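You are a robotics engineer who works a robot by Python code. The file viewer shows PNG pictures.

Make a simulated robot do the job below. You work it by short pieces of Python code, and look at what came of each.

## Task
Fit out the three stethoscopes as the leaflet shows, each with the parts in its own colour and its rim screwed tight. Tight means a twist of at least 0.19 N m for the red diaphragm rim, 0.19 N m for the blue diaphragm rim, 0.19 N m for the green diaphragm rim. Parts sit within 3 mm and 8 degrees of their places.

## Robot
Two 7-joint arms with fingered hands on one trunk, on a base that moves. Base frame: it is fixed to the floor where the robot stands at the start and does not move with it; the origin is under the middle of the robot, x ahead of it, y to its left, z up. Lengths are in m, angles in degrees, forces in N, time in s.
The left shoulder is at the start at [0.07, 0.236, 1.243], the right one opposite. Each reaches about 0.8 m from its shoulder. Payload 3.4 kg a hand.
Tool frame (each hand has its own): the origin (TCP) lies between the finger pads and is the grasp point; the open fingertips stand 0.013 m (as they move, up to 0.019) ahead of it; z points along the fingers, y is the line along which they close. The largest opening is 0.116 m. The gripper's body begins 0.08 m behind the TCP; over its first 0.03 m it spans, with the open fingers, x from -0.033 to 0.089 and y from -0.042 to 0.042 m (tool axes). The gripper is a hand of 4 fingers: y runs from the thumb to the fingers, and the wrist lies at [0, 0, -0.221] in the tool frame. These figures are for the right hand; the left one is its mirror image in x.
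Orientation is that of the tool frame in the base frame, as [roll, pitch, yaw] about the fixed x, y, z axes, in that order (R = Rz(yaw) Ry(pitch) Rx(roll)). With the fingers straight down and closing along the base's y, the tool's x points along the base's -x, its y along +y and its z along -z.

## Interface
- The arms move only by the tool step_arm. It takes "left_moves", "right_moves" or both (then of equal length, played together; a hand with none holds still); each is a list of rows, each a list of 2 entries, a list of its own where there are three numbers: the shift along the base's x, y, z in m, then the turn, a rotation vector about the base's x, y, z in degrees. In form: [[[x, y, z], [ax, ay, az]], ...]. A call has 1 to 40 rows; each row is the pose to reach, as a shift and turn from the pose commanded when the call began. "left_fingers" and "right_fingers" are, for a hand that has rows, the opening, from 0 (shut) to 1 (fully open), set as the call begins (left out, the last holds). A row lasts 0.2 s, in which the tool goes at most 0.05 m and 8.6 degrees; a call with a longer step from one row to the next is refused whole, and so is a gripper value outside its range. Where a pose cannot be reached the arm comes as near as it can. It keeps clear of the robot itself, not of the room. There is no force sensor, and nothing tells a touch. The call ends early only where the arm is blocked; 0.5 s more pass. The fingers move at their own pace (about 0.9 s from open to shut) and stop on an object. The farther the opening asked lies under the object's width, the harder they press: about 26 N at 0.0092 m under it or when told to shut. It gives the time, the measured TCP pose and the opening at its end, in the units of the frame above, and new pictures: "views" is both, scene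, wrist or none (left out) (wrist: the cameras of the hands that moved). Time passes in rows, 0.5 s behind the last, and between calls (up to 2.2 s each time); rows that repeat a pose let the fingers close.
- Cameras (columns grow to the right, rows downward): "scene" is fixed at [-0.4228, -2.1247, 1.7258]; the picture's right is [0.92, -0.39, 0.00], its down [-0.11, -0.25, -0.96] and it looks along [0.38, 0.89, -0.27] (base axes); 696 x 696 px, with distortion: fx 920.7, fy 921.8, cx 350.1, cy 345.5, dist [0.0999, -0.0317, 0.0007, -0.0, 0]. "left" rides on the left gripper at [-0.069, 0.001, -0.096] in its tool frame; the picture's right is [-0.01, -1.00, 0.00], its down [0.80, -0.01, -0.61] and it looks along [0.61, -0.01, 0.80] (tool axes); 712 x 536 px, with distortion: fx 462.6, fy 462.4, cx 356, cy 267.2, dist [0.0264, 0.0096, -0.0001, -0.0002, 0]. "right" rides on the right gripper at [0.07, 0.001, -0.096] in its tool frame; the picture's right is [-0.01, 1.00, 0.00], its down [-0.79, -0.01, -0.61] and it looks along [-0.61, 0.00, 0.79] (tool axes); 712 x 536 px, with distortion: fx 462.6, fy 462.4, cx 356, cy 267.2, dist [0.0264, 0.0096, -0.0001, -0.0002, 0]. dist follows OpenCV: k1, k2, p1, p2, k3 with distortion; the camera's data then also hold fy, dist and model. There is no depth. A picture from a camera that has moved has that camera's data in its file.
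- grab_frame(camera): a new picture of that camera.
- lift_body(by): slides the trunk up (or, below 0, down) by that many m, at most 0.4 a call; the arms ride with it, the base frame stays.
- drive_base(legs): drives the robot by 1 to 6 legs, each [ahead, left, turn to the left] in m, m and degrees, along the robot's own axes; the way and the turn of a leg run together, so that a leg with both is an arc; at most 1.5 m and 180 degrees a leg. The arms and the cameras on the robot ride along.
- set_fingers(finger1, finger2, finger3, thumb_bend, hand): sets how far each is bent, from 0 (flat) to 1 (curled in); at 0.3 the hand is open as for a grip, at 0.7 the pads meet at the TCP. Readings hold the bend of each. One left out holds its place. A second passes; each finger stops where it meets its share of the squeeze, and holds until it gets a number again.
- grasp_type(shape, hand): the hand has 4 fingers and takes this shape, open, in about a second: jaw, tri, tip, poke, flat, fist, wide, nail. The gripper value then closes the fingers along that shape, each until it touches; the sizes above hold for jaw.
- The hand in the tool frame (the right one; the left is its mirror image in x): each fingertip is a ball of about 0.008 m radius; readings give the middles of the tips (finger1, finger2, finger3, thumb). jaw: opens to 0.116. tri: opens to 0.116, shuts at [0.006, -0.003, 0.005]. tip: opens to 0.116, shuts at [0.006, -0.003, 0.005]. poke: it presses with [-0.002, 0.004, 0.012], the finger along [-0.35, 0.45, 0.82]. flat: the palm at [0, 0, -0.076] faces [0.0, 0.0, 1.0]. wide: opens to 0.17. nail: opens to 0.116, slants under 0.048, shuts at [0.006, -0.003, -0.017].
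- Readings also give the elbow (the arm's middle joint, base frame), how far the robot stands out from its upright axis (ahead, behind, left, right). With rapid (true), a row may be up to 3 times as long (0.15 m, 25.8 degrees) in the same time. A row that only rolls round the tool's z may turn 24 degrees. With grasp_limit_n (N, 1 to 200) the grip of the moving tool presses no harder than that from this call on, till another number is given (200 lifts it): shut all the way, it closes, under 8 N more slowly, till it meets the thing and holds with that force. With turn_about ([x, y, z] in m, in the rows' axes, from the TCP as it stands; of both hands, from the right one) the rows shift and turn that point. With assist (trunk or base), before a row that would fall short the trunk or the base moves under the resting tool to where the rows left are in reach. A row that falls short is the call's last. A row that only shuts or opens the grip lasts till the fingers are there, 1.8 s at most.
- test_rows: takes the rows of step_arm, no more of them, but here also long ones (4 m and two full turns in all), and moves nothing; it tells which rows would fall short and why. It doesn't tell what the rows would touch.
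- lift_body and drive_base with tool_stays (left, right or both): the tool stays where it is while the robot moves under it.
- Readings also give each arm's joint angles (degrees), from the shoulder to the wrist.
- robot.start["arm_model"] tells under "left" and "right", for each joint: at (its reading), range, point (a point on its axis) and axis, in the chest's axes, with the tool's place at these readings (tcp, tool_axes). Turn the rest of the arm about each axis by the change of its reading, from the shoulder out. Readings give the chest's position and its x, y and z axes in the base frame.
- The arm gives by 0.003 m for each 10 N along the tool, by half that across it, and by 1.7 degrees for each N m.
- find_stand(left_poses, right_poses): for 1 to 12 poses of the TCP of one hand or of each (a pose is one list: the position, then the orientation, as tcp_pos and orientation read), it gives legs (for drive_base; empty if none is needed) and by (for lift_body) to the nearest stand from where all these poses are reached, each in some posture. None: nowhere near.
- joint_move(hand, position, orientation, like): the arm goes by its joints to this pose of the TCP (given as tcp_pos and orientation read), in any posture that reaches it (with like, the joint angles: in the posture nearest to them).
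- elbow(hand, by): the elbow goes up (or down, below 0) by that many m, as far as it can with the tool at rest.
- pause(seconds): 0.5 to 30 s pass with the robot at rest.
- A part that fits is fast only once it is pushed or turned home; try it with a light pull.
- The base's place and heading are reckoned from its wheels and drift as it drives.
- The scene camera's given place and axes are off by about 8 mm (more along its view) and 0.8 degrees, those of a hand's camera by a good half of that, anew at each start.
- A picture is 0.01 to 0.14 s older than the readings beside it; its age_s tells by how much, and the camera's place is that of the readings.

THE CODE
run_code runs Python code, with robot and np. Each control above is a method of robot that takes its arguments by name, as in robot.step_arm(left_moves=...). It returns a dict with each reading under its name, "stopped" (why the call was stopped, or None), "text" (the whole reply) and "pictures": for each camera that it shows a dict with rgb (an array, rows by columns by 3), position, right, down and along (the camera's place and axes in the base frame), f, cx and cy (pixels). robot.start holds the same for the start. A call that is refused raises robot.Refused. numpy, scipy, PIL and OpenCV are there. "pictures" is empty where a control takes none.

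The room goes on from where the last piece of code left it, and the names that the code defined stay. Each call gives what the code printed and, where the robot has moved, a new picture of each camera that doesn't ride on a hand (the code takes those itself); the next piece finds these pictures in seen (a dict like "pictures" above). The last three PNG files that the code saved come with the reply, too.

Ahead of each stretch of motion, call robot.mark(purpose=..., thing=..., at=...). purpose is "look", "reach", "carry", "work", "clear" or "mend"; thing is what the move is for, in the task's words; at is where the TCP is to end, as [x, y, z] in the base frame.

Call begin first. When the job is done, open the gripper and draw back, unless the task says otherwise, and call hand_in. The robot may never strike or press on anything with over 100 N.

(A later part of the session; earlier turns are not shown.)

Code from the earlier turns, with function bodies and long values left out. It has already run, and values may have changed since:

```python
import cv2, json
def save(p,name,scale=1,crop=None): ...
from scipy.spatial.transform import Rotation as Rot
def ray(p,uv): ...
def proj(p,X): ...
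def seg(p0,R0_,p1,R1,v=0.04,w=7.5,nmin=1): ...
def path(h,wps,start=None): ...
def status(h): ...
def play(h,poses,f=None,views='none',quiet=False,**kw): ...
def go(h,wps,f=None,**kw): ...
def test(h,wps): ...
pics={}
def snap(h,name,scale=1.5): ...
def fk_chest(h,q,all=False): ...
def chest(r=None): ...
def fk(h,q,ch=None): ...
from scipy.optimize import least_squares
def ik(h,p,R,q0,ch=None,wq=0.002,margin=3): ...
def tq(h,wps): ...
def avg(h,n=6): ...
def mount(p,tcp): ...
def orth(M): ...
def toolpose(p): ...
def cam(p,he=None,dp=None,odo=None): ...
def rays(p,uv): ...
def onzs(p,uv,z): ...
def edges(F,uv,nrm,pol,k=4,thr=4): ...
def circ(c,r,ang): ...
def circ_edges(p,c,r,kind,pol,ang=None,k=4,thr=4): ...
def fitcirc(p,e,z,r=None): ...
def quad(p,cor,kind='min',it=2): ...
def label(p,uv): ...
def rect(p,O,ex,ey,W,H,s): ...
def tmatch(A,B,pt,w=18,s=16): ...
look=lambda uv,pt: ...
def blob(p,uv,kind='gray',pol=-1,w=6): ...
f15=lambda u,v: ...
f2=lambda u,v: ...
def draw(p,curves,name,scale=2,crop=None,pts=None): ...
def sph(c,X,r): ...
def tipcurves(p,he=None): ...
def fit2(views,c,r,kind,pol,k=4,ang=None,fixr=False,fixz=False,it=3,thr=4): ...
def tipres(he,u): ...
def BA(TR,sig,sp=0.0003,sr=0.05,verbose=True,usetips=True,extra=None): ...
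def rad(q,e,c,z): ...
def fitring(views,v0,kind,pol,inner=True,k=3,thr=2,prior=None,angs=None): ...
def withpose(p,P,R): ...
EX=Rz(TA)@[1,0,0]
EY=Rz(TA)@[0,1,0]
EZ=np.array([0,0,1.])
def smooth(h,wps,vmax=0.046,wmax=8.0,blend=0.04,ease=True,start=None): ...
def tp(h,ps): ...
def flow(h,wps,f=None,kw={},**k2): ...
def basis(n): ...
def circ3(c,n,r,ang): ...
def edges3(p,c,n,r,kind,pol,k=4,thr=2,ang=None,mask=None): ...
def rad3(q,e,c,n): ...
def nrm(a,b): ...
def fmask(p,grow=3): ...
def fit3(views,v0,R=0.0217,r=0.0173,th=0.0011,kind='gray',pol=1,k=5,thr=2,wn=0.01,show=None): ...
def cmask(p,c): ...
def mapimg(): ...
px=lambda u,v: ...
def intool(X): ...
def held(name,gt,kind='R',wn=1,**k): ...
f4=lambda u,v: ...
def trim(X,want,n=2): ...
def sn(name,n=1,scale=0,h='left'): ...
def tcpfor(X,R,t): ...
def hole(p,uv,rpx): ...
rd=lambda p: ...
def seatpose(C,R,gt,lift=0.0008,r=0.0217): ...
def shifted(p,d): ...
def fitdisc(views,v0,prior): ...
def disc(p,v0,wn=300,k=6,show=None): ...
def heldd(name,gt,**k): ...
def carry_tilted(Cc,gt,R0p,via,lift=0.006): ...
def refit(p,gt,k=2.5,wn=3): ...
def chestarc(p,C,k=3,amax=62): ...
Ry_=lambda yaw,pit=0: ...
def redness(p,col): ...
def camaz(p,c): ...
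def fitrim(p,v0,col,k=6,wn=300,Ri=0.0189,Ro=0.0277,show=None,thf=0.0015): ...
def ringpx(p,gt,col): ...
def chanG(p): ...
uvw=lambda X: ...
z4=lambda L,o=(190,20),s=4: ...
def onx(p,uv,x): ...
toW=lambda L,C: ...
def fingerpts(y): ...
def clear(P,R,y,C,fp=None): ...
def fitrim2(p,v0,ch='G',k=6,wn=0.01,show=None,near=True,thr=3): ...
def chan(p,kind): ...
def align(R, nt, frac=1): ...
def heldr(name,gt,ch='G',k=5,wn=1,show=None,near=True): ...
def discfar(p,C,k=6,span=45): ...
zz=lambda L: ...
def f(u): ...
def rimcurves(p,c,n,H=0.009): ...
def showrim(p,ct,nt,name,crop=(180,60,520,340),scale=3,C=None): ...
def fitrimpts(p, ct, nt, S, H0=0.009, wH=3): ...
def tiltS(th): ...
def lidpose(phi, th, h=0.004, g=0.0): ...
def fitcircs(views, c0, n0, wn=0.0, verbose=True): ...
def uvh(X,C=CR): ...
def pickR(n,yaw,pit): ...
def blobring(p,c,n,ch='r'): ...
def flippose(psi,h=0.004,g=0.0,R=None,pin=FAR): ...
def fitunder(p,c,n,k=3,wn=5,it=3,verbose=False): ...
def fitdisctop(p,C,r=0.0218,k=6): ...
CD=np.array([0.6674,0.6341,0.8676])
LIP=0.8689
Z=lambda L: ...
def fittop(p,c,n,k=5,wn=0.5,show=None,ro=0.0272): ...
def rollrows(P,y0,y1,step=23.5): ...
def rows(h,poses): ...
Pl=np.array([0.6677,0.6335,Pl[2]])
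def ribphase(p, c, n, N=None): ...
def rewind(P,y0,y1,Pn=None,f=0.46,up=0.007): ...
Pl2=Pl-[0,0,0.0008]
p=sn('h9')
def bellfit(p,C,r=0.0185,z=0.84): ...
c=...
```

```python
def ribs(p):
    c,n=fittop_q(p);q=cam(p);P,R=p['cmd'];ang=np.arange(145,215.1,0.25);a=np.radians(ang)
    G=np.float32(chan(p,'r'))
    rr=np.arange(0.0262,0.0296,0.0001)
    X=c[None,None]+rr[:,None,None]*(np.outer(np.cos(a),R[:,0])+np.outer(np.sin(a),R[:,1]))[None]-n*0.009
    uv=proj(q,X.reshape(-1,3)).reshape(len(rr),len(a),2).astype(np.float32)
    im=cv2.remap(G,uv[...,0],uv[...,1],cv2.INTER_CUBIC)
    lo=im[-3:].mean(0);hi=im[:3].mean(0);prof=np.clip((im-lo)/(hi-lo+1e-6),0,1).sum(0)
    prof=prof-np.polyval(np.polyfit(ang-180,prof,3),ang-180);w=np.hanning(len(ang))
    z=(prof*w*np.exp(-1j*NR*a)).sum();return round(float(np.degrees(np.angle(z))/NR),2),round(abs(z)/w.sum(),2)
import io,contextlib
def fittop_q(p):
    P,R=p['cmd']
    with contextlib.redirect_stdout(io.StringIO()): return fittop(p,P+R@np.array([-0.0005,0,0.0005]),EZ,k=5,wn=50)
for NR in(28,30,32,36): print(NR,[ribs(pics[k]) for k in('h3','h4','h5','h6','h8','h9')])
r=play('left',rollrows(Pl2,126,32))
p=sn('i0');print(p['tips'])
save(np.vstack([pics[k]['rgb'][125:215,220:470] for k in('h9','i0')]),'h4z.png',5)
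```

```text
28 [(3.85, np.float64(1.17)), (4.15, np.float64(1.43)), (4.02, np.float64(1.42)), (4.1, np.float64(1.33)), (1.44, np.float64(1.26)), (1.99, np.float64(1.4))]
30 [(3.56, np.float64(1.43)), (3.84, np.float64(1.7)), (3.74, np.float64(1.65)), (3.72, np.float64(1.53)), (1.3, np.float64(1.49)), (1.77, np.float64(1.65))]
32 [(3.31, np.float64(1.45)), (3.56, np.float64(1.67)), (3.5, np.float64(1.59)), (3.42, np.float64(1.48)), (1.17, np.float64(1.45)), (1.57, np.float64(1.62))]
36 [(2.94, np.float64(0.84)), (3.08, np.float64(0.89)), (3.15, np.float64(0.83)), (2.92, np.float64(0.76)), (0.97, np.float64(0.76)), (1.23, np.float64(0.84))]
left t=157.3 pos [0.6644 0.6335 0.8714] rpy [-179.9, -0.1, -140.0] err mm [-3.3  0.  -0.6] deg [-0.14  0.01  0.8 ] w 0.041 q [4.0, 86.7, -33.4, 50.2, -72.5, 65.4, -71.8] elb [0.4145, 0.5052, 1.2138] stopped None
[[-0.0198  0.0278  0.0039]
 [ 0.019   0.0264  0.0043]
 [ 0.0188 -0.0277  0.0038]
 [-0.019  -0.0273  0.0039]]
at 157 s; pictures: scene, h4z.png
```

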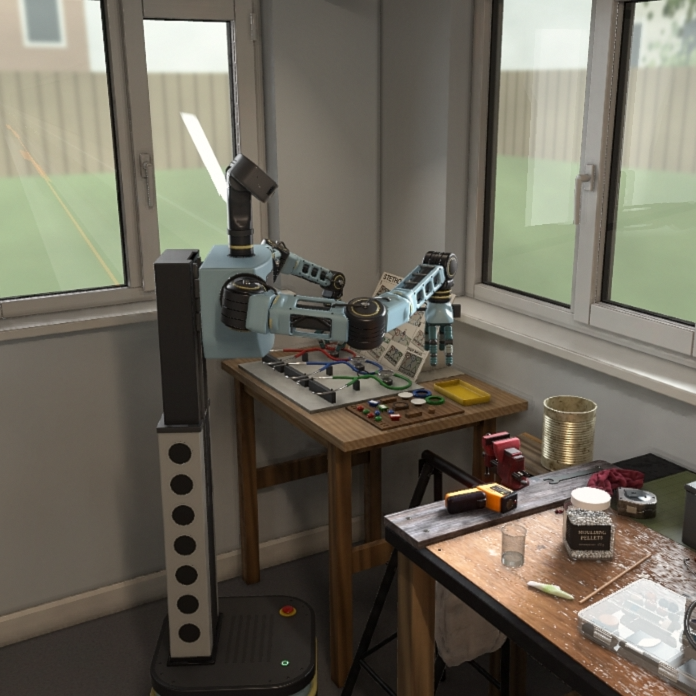

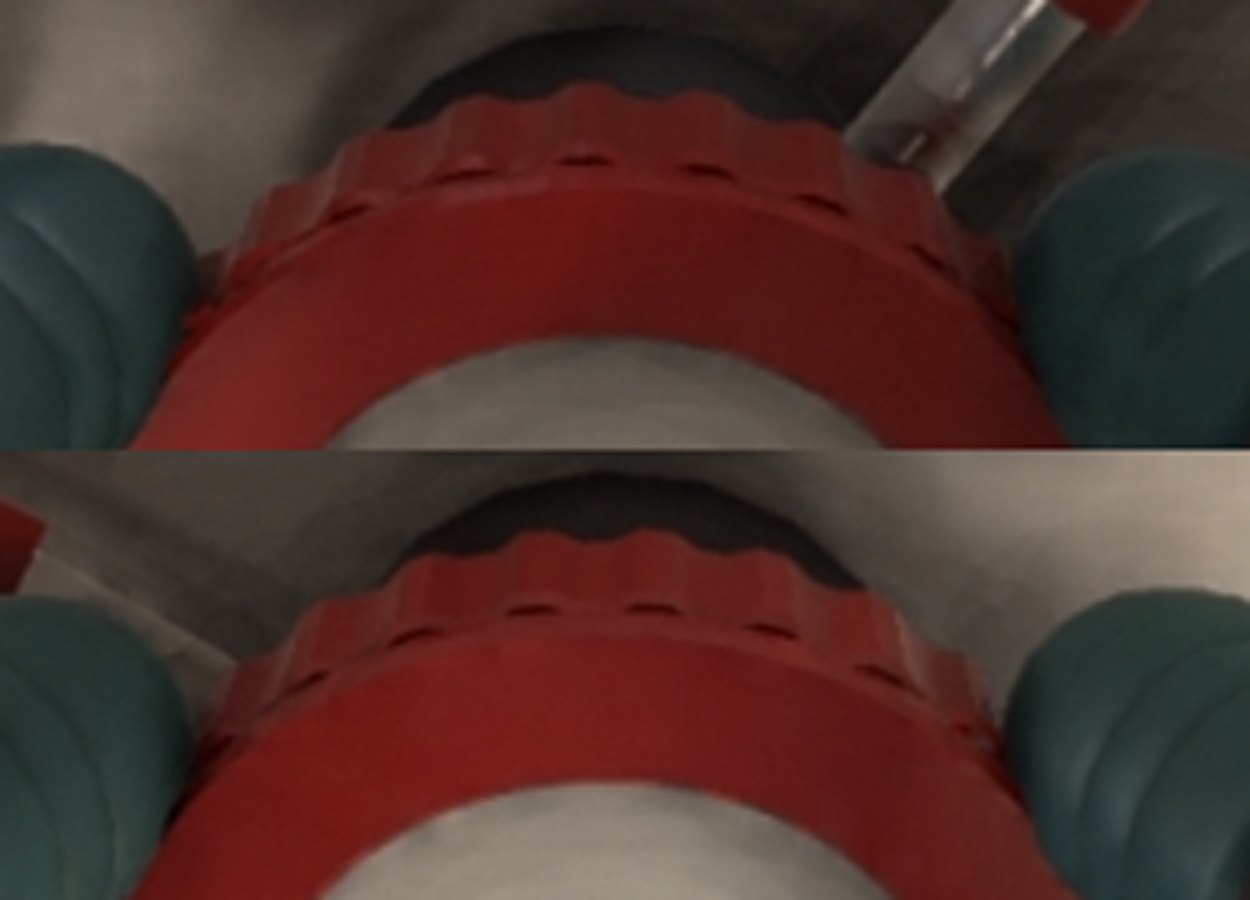

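```python
NR=30
print(ribs(pics['h9']),ribs(pics['i0']))
def relyaw(pa,pb,z=0.832):
    qa,qb=cam(pa),cam(pb)
    ga=cv2.cvtColor(pa['rgb'],cv2.COLOR_RGB2GRAY);gb=cv2.cvtColor(pb['rgb'],cv2.COLOR_RGB2GRAY)
    m=np.full(ga.shape,255,np.uint8);m[fmask(pa,25)]=0;m[130:345,215:470]=0;m[230:,:160]=0;m[230:,500:]=0
    k=cv2.goodFeaturesToTrack(ga,200,0.01,8,mask=m);k2,st,er=cv2.calcOpticalFlowPyrLK(ga,gb,k,None,winSize=(21,21))
    a=k[st[:,0]==1,0];b=k2[st[:,0]==1,0];Xa=onzs(qa,a,z);P=pa['cmd'][0]
    def f(u):
        Q=Rot.from_rotvec(u[3:]).as_matrix();X=(Xa-P-u[:3])@Q+P
        return np.r_[(proj(qb,X)-b).ravel(),u[:3]*500,u[3:5]*300]
    s=least_squares(f,np.zeros(6),loss='cauchy',f_scale=.4,x_scale=[1e-3]*3+[.01]*3)
    return np.round(s.x[:3]*1e3,2),np.round(np.degrees(s.x[3:]),2),len(a),np.round(np.median(np.abs(s.fun)),2)
print(relyaw(pics['h5'],pics['i0']),relyaw(pics['h4'],pics['h9']))
save(np.hstack([pics['h5']['rgb'],pics['i0']['rgb']]),'cmp.png')
```

```text
(1.77, np.float64(1.65)) (-4.77, np.float64(1.67))
(array([-0.79,  1.29,  1.2 ]), array([-0.58, -0.84,  0.79]), 45, np.float64(1.2)) (array([-0.14,  0.07, -0.25]), array([-0.08, -0.08, -0.13]), 153, np.float64(0.4))
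at 157 s; pictures: cmp.png
```

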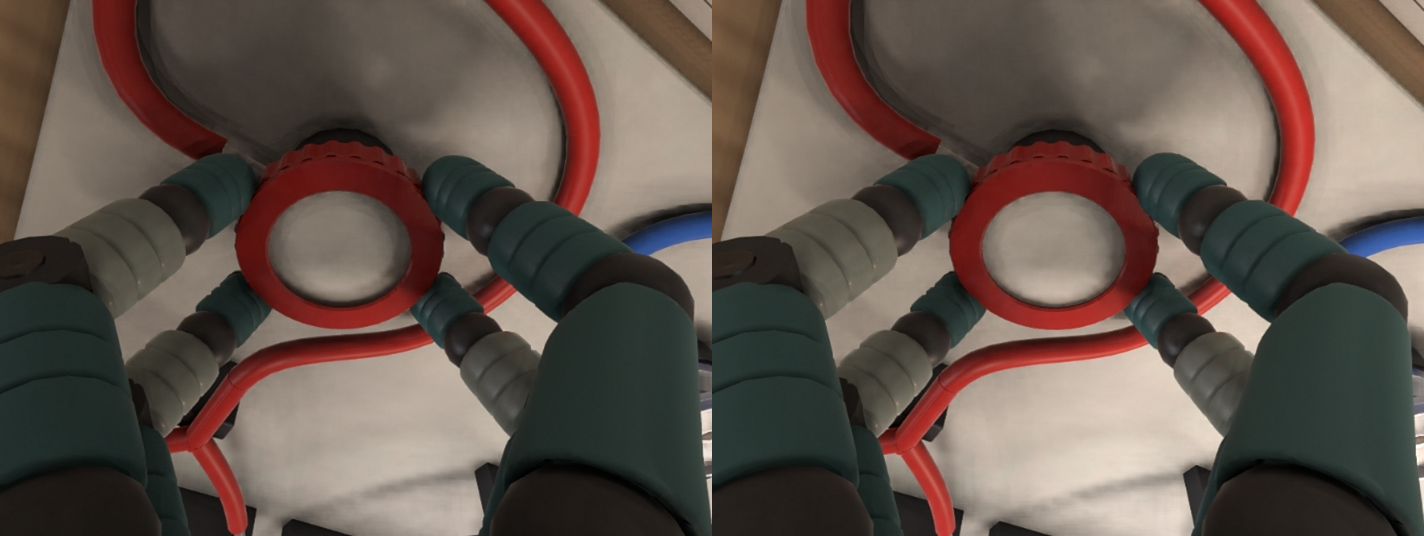

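```python
r=play('left',[(Pl2,Ry_(23)),(Pl2,Ry_(15))])
p=sn('i1');print(p['tips'],ribs(p))
save(np.vstack([pics[k]['rgb'][125:215,220:470] for k in('i0','i1')]),'h4z.png',5)
```

```text
left t=158.3 pos [0.6645 0.6341 0.8717] rpy [180.0, 0.0, -156.7] err mm [-3.2  0.6 -0.3] deg [0.  0.  1.1] w 0.0401 q [3.3, 87.2, -33.4, 50.7, -72.1, 65.0, -88.3] elb [0.4131, 0.506, 1.2154] stopped None
[[-0.0187  0.0265  0.0043]
 [ 0.019   0.0264  0.0043]
 [ 0.0187 -0.0286  0.0056]
 [-0.02   -0.0277  0.0039]] (0.01, np.float64(1.68))
at 158 s; pictures: scene, h4z.png
```

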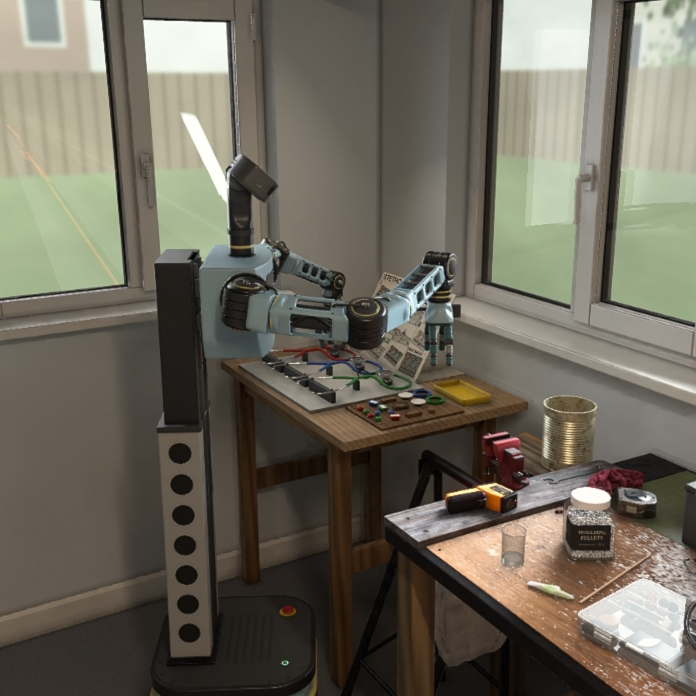

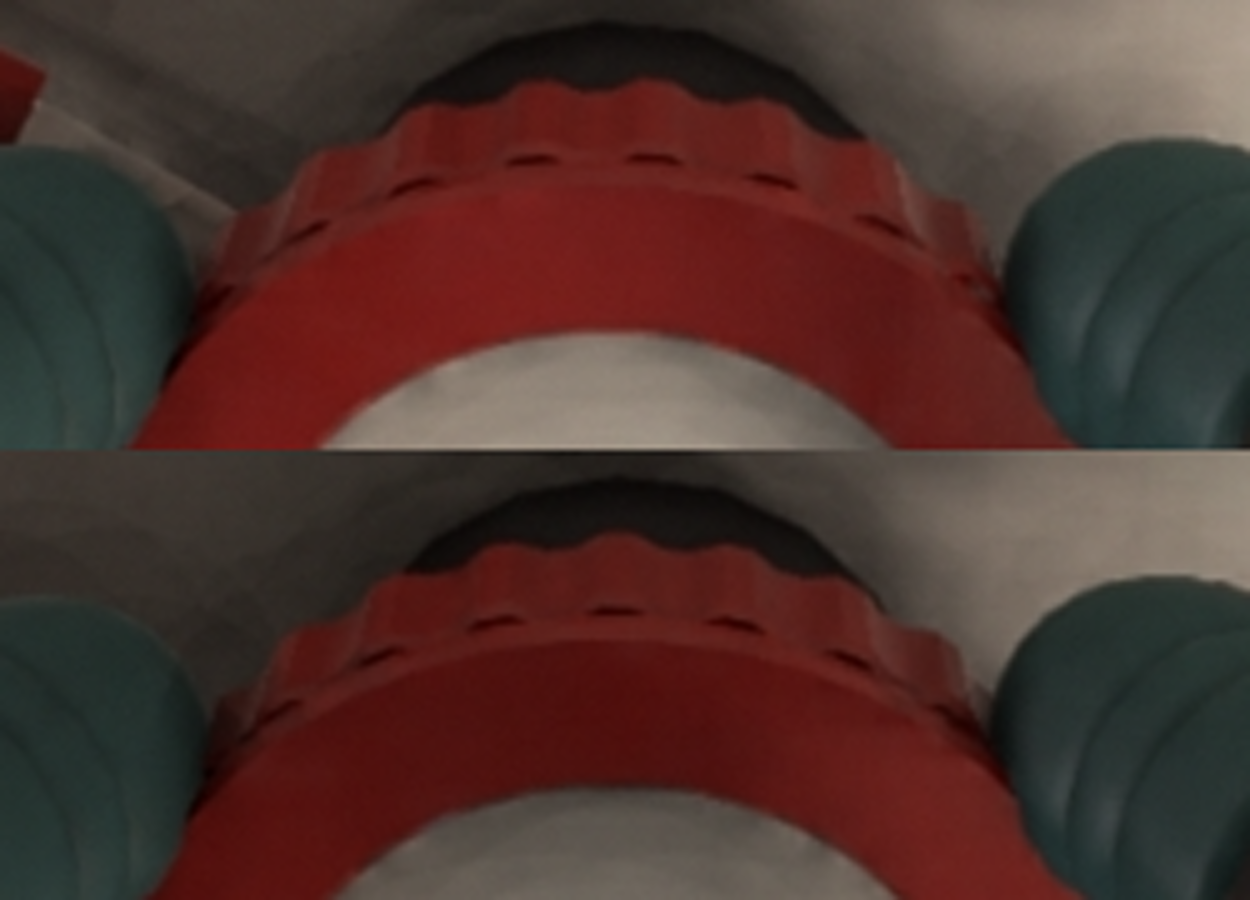

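```python
print(list(pics.keys()))
import os;print(sorted(os.listdir('.')))
th=[cv2.putText(cv2.resize(v_['rgb'],(237,178)).copy(),k,(5,20),0,0.7,(255,255,0),2) for k,v_ in pics.items() if v_['rgb'].shape[0]==536]
while len(th)%8: th.append(np.zeros_like(th[0]))
save(np.vstack([np.hstack(th[i:i+8]) for i in range(0,min(len(th),56),8)]),'th.png')
```

```text
['a1', 'a2', 'a3', 'a4', 'b0', 'b1', 'b2', 'b3', 'b4', 'b5', 'b6', 'b7', 'b8', 'b9', 'b10', 'r1', 'm1', 'n1', 'n2', 'n3', 'n4', 'n5', 'n6', 'n7', 'n8', 'n9', 'n10', 'n11', 'n12', 'n13', 'n14', 'n15', 'n16', 'n17', 'n18', 'n19', 'r2', 'r3', 'r4', 'r5', 'r6', 'd1', 'd2', 'd3', 'd4', 'd5', 'd6', 'd7', 'e1', 'e2', 'e3', 'e4', 'e5', 'e6', 'f1', 'f2', 'f3', 'f4', 'f5', 'f6', 'f7', 'f8', 'g0', 'g1', 'g2', 'g3', 'g4', 'g5', 'g6', 'g7', 'g8', 'g9', 'h0', 'h1', 'h2', 'h3', 'h4', 'h5', 'h6', 'h7', 'h8', 'h9', 'i0', 'i1']
['.link', '.mark', '.new', '.shown', 'a1.png', 'a2.png', 'a3.png', 'a4.png', 'b0.png', 'b1.png', 'c1.png', 'c2.png', 'c3.png', 'cmp.png', 'f1.png', 'f7.png', 'g0.png', 'g0o.png', 'g1.png', 'g1o.png', 'g2.png', 'g3.png', 'g3o.png', 'g3z.png', 'g4.png', 'g4o.png', 'g5o.png', 'g6.png', 'g6o.png', 'g7.png', 'g7o.png', 'g7z.png', 'g8.png', 'g8o.png', 'g8z.png', 'g9.png', 'g9o.png', 'h1z.png', 'h2.png', 'h4z.png', 'h6z.png', 'l.png', 'now.json', 'pics', 'printed.txt', 'r.png', 'r1.png', 's.png', 's0.png', 's1.png']
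at 158 s; pictures: th.png
```

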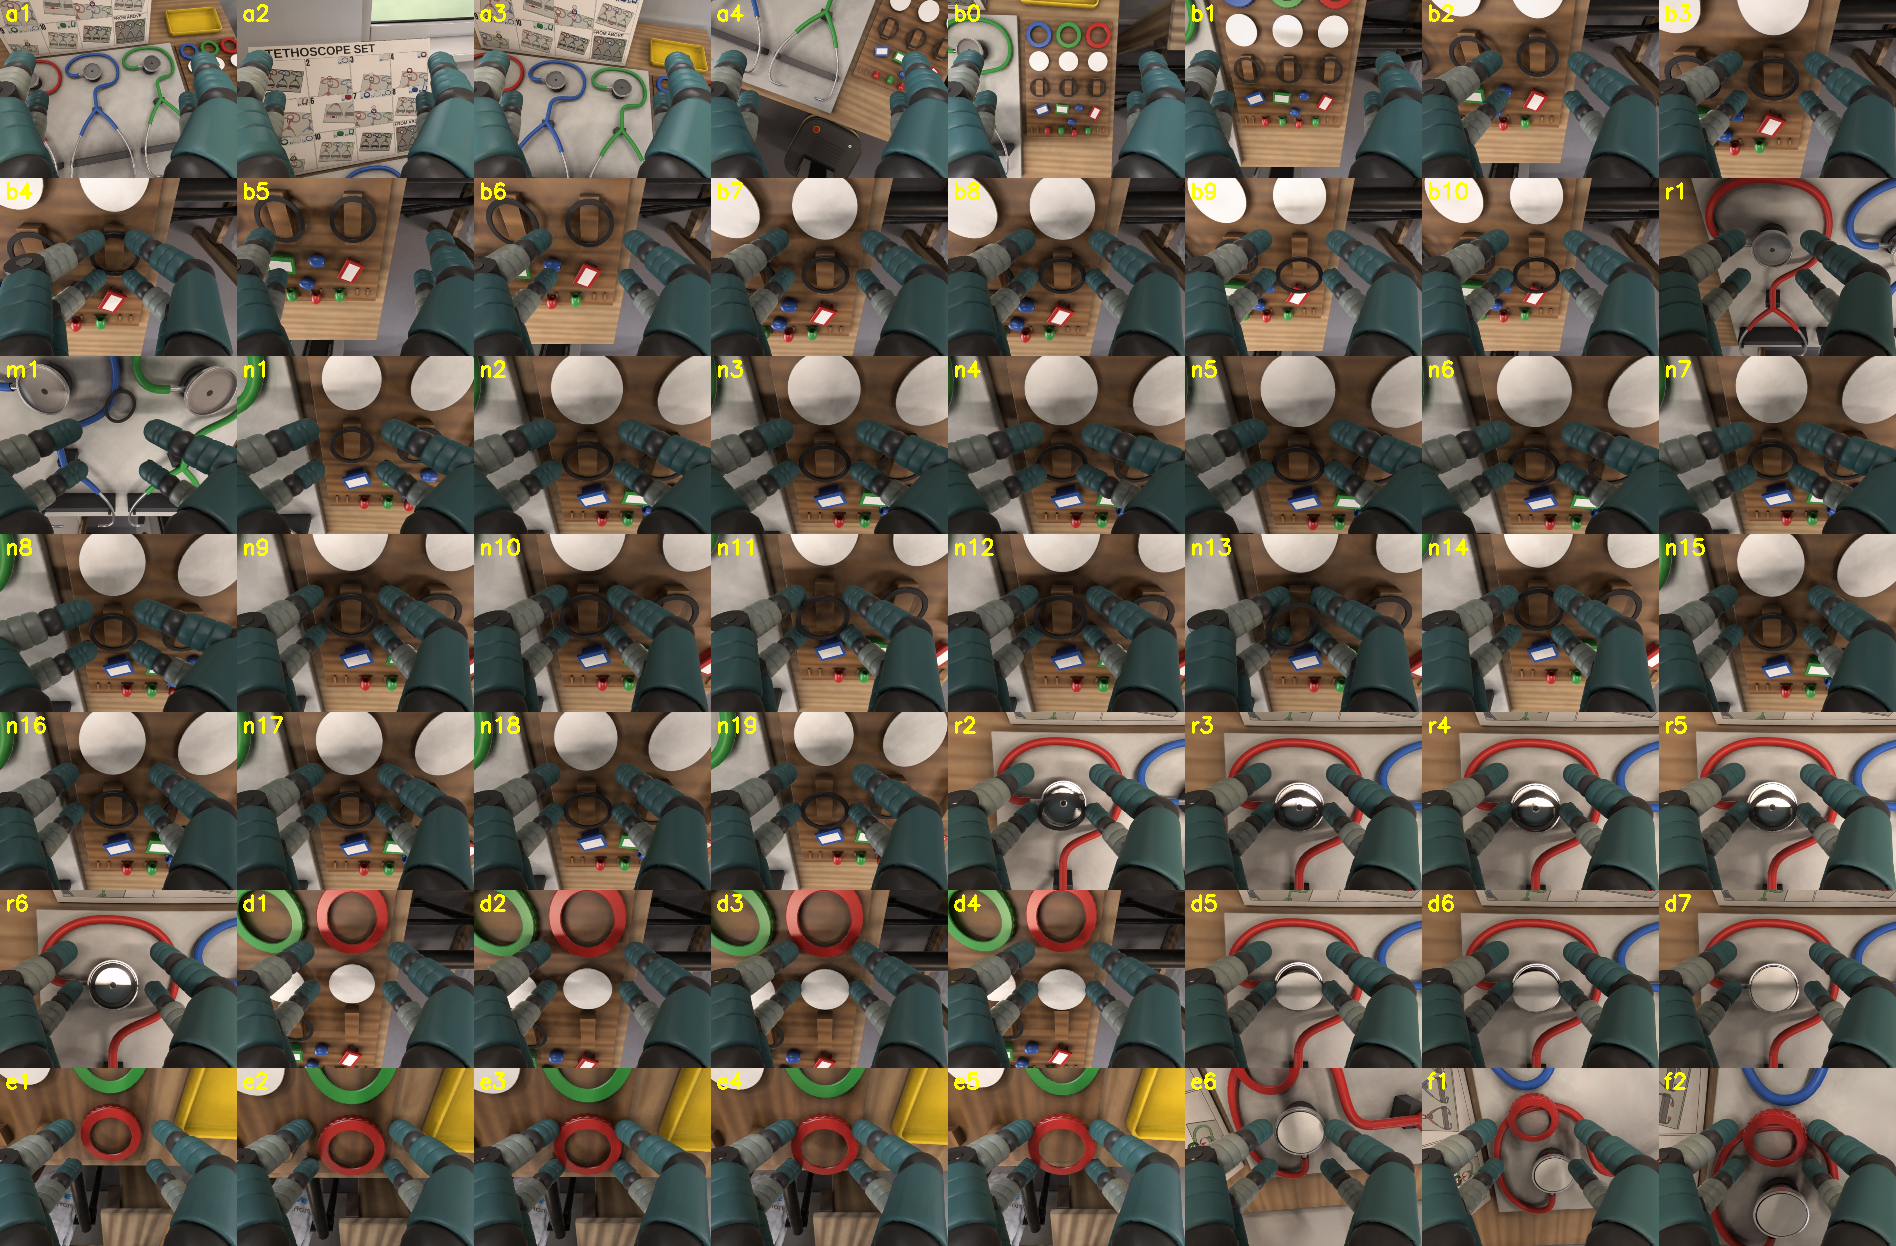

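```python
save(pics['a2'],'l.png',2.6,(40,100,620,520))
a=cv2.resize(pics['b3']['rgb'][270:480,170:430],None,fx=3.2,fy=3.2,interpolation=cv2.INTER_CUBIC)
b=cv2.resize(pics['n10']['rgb'][320:530,270:530],None,fx=3.2,fy=3.2,interpolation=cv2.INTER_CUBIC)
save(np.hstack([a,b]),'c1.png')
a=cv2.resize(pics['r1']['rgb'][270:536,220:480],None,fx=3,fy=3,interpolation=cv2.INTER_CUBIC)
b=cv2.resize(pics['g7']['rgb'][110:376,552:712],None,fx=3,fy=3,interpolation=cv2.INTER_CUBIC)
c=cv2.resize(pics['g3']['rgb'][0:266,0:160],None,fx=3,fy=3,interpolation=cv2.INTER_CUBIC)
save(np.hstack([a,b,c]),'c2.png')
```

```text
at 158 s; pictures: l.png, c1.png, c2.png
```

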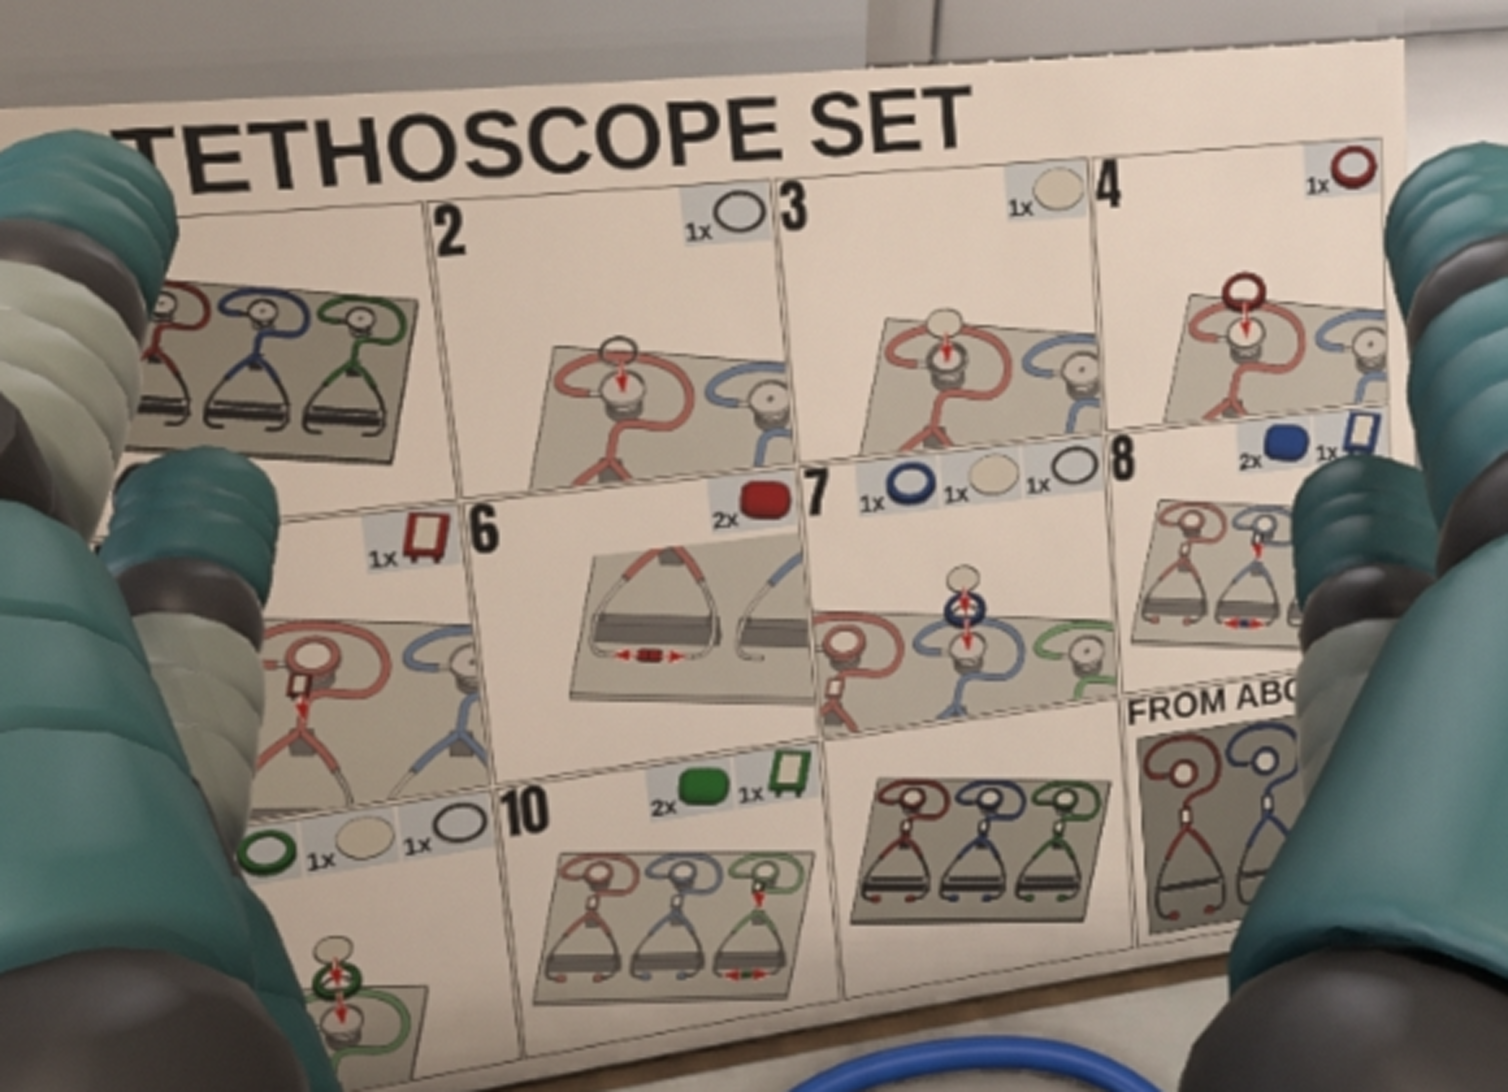

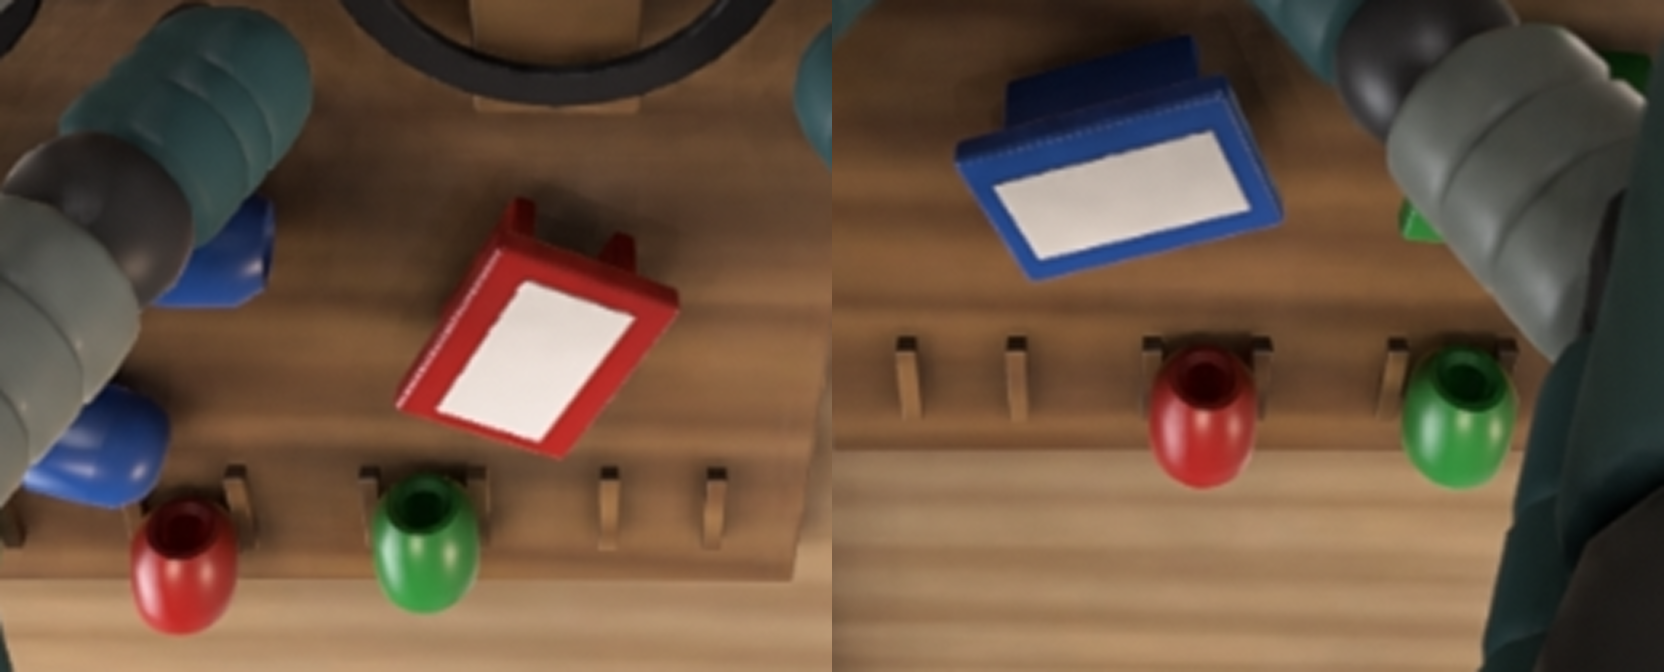

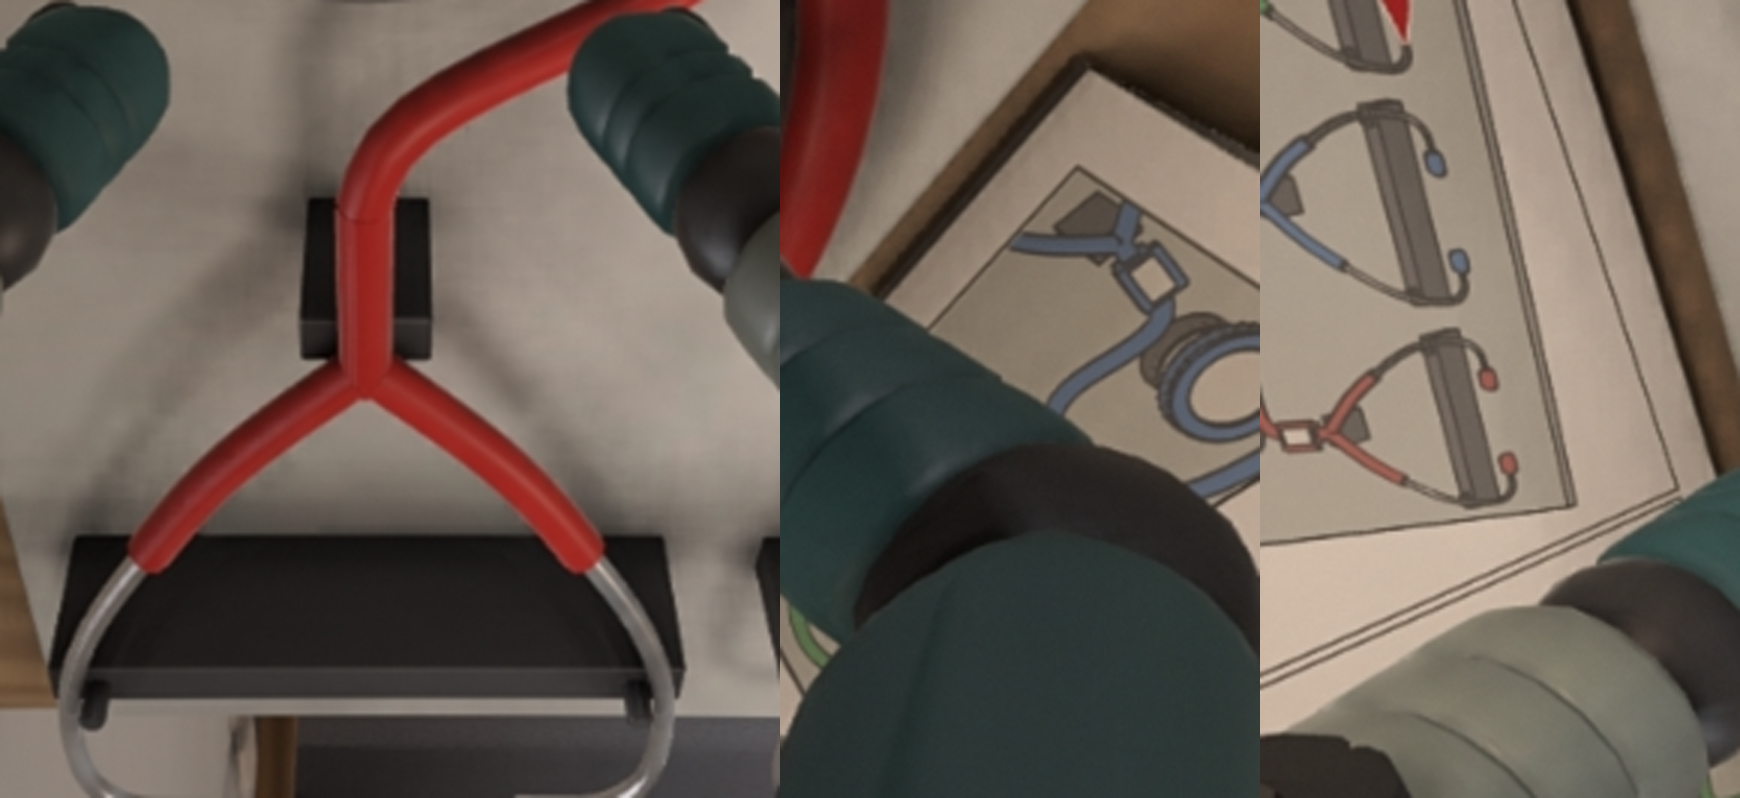

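```python
def ortho(p,C,h,ur,vr,s=6,raw=False):
    # top view in (u up, v left), at height h mm (chest floor = 36)
    U,V=np.meshgrid(np.arange(ur[1],ur[0],-1/s),np.arange(vr[1],vr[0],-1/s),indexing='ij')
    X=np.r_[C[:2],C[2]+(h-36)*1e-3]+U[...,None]*1e-3*EX+V[...,None]*1e-3*EY
    q=cam(p);uv=proj(q,X.reshape(-1,3)).reshape(*U.shape,2).astype(np.float32)
    uv[((X-q['position'])@q['along'])/np.linalg.norm(X-q['position'],axis=2)<0.6]=-10
    im=cv2.remap(p['rgb'],uv[...,0],uv[...,1],cv2.INTER_CUBIC).copy()
    if not raw:
        for u in range(int(np.ceil(ur[0]/10))*10,int(ur[1]),10):
            y=int(round((ur[1]-u)*s));cv2.line(im,(0,y),(12,y),(255,255,0),1);cv2.putText(im,str(u),(14,y+4),0,.4,(255,255,0),1)
            for v in range(int(np.ceil(vr[0]/10))*10,int(vr[1]),10): cv2.circle(im,(int(round((vr[1]-v)*s)),y),1,(255,255,0),-1)
        for v in range(int(np.ceil(vr[0]/10))*10,int(vr[1]),10):
            x=int(round((vr[1]-v)*s));cv2.putText(im,str(v),(x-10,12),0,.4,(255,255,0),1)
    return im
CRi=np.array([0.6677,0.6337,0.8654])
save(np.hstack([ortho(pics[k],CRi,36,(-180,-40),(-45,45),5) for k in('r1','i1','g4','g3')]),'c1.png')
```

```text
at 158 s; pictures: c1.png
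```

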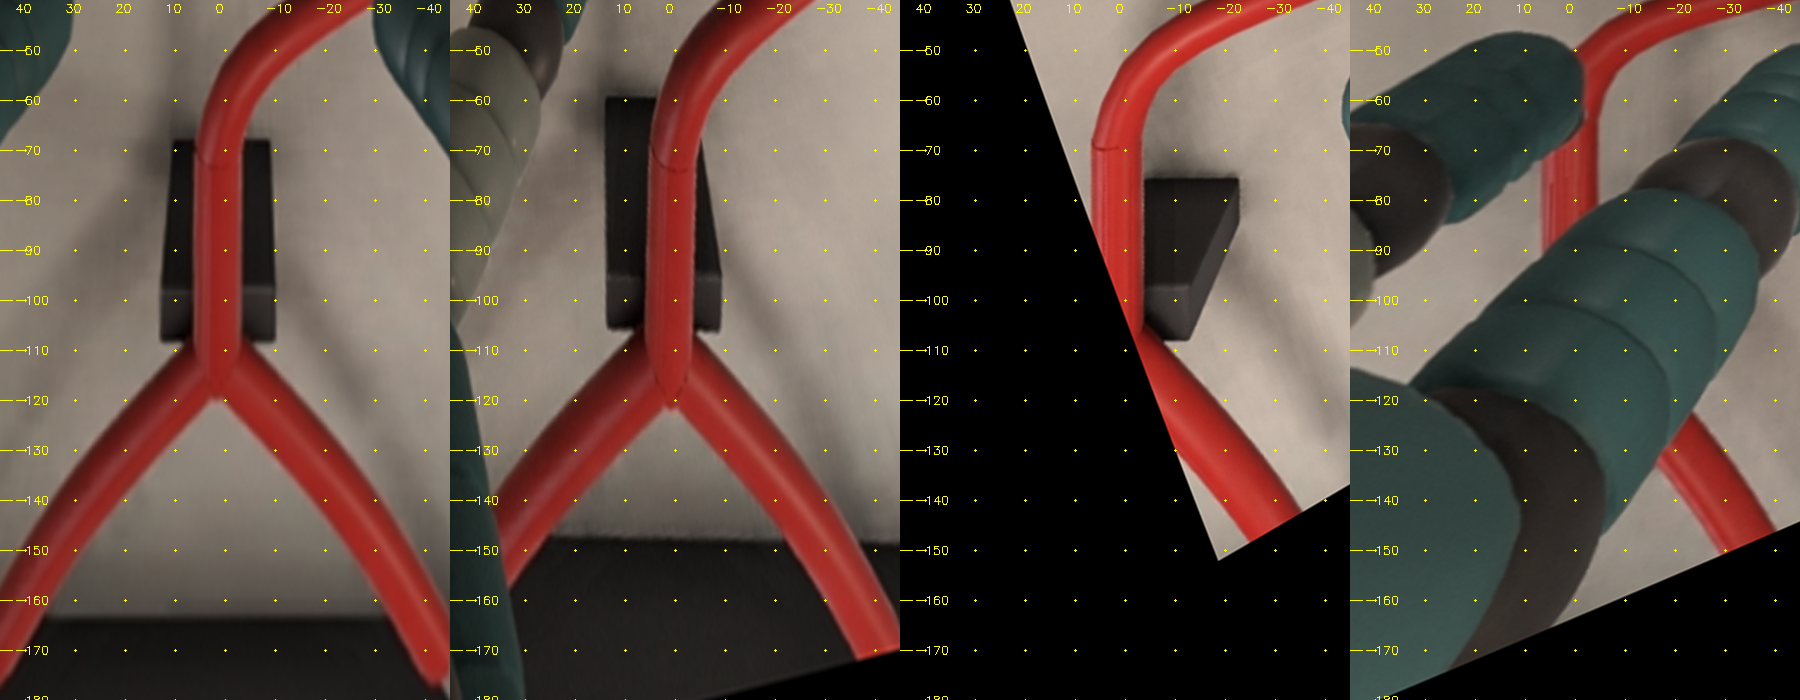

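```python
LE=np.radians(30);LU=EX*np.sin(LE)+EZ*np.cos(LE);L0=np.r_[CRi[:2],0.829]+EX*0.0975
def leaf(p,sr,tr,s=6,L0_=None,LU_=None):
    L0_=L0 if L0_ is None else L0_;LU_=LU if LU_ is None else LU_
    T,S_=np.meshgrid(np.arange(tr[1],tr[0],-1/s),np.arange(sr[0],sr[1],1/s),indexing='ij')
    X=L0_-S_[...,None]*1e-3*EY+T[...,None]*1e-3*LU_
    q=cam(p);uv=proj(q,X.reshape(-1,3)).reshape(*T.shape,2).astype(np.float32)
    uv[((X-q['position'])@q['along'])/np.linalg.norm(X-q['position'],axis=2)<0.6]=-10
    return cv2.remap(p['rgb'],uv[...,0],uv[...,1],cv2.INTER_CUBIC)
save(np.vstack([np.hstack([leaf(pics[k],(-70,380),(-10,110),2) for k in ks]) for ks in(('a1','a2'),('a3','g3'),('g7','g6'),('f1','g8'),('e6','g9'))]),'c1.png')
```

```text
at 158 s; pictures: c1.png
```

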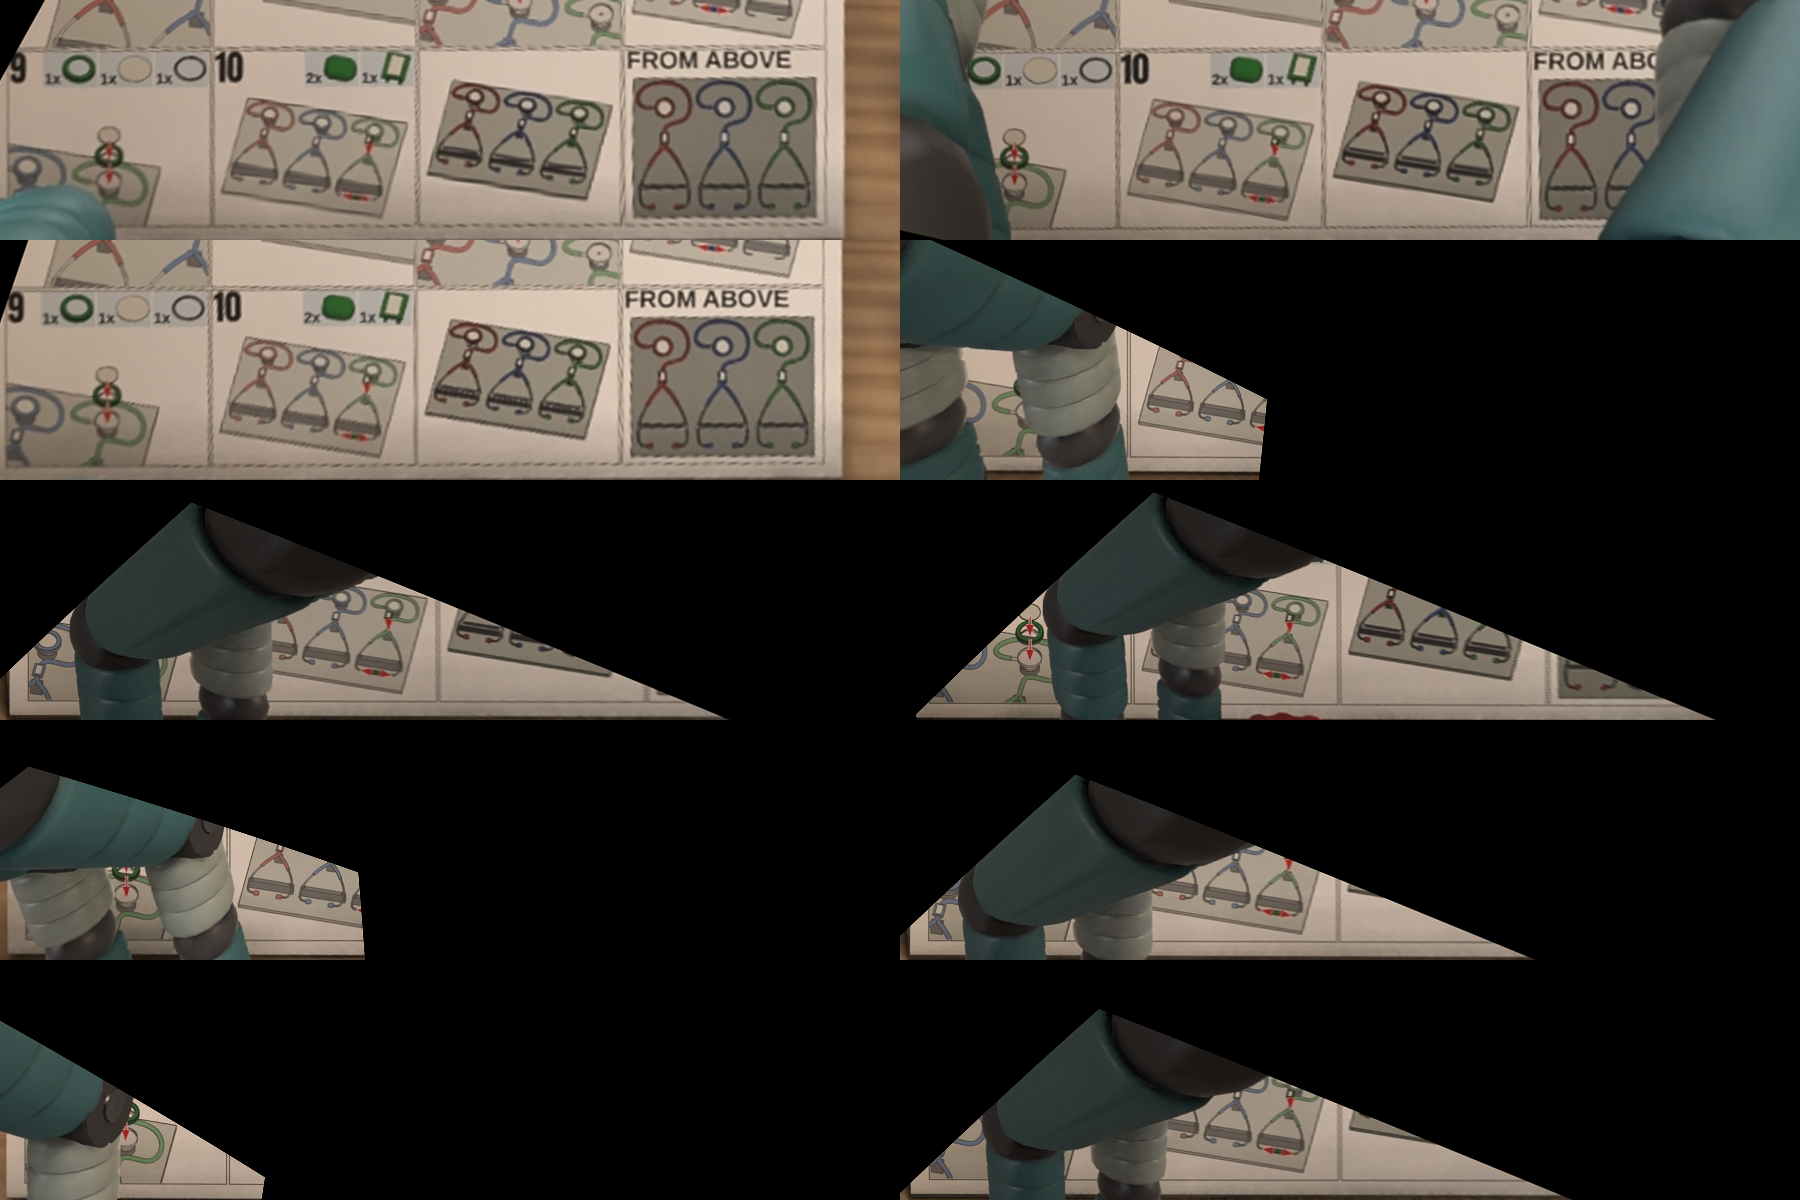

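```python
out=[]
for k in('a1','a3','a2'):
    im=leaf(pics[k],(240,345),(-5,80),8);g=im.astype(float).mean(2);out.append(im)
    lab,nl=__import__('scipy.ndimage',fromlist=['x']).label((g>np.percentile(g[100:600,60:500],50)+0.5*(g[100:600,60:500].max()-np.percentile(g[100:600,60:500],50))))
    L=[]
    for i in range(1,nl+1):
        m=lab==i
        if 60<m.sum()<6000:
            yy,xx=np.nonzero(m);w=g[m]-g[m].min()+5
            if 120<yy.mean()<360: L.append((round((xx*w).sum()/w.sum(),1),round((yy*w).sum()/w.sum(),1),m.sum()))
    print(k,L)
save(np.hstack(out[:2]),'c1.png')
save(np.hstack([leaf(pics['g7'],(-62,-10),(-5,55),14),leaf(pics['g3'],(45,115),(5,65),14)]),'c2.png')
save(np.hstack([ortho(pics[k],CRi,36,(-310,-150),(-90,90),4) for k in('r1','a1','a3')]),'c3.png')
```

```text
a1 [(np.float64(416.6), np.float64(188.0), np.int64(1536)), (np.float64(177.0), np.float64(190.2), np.int64(1610)), (np.float64(656.7), np.float64(186.9), np.int64(1439)), (np.float64(415.8), np.float64(307.6), np.int64(340)), (np.float64(654.7), np.float64(305.8), np.int64(354)), (np.float64(176.6), np.float64(308.5), np.int64(197))]
a3 [(np.float64(647.0), np.float64(182.6), np.int64(1462)), (np.float64(408.7), np.float64(184.1), np.int64(1497)), (np.float64(168.8), np.float64(185.4), np.int64(1455)), (np.float64(407.9), np.float64(302.3), np.int64(243)), (np.float64(647.3), np.float64(302.3), np.int64(251)), (np.float64(168.5), np.float64(304.2), np.int64(201))]
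a2 [(np.float64(202.5), np.float64(193.1), np.int64(1392)), (np.float64(442.2), np.float64(194.2), np.int64(1409)), (np.float64(442.7), np.float64(313.2), np.int64(201)), (np.float64(201.1), np.float64(315.5), np.int64(277))]
at 158 s; pictures: c1.png, c2.png
```

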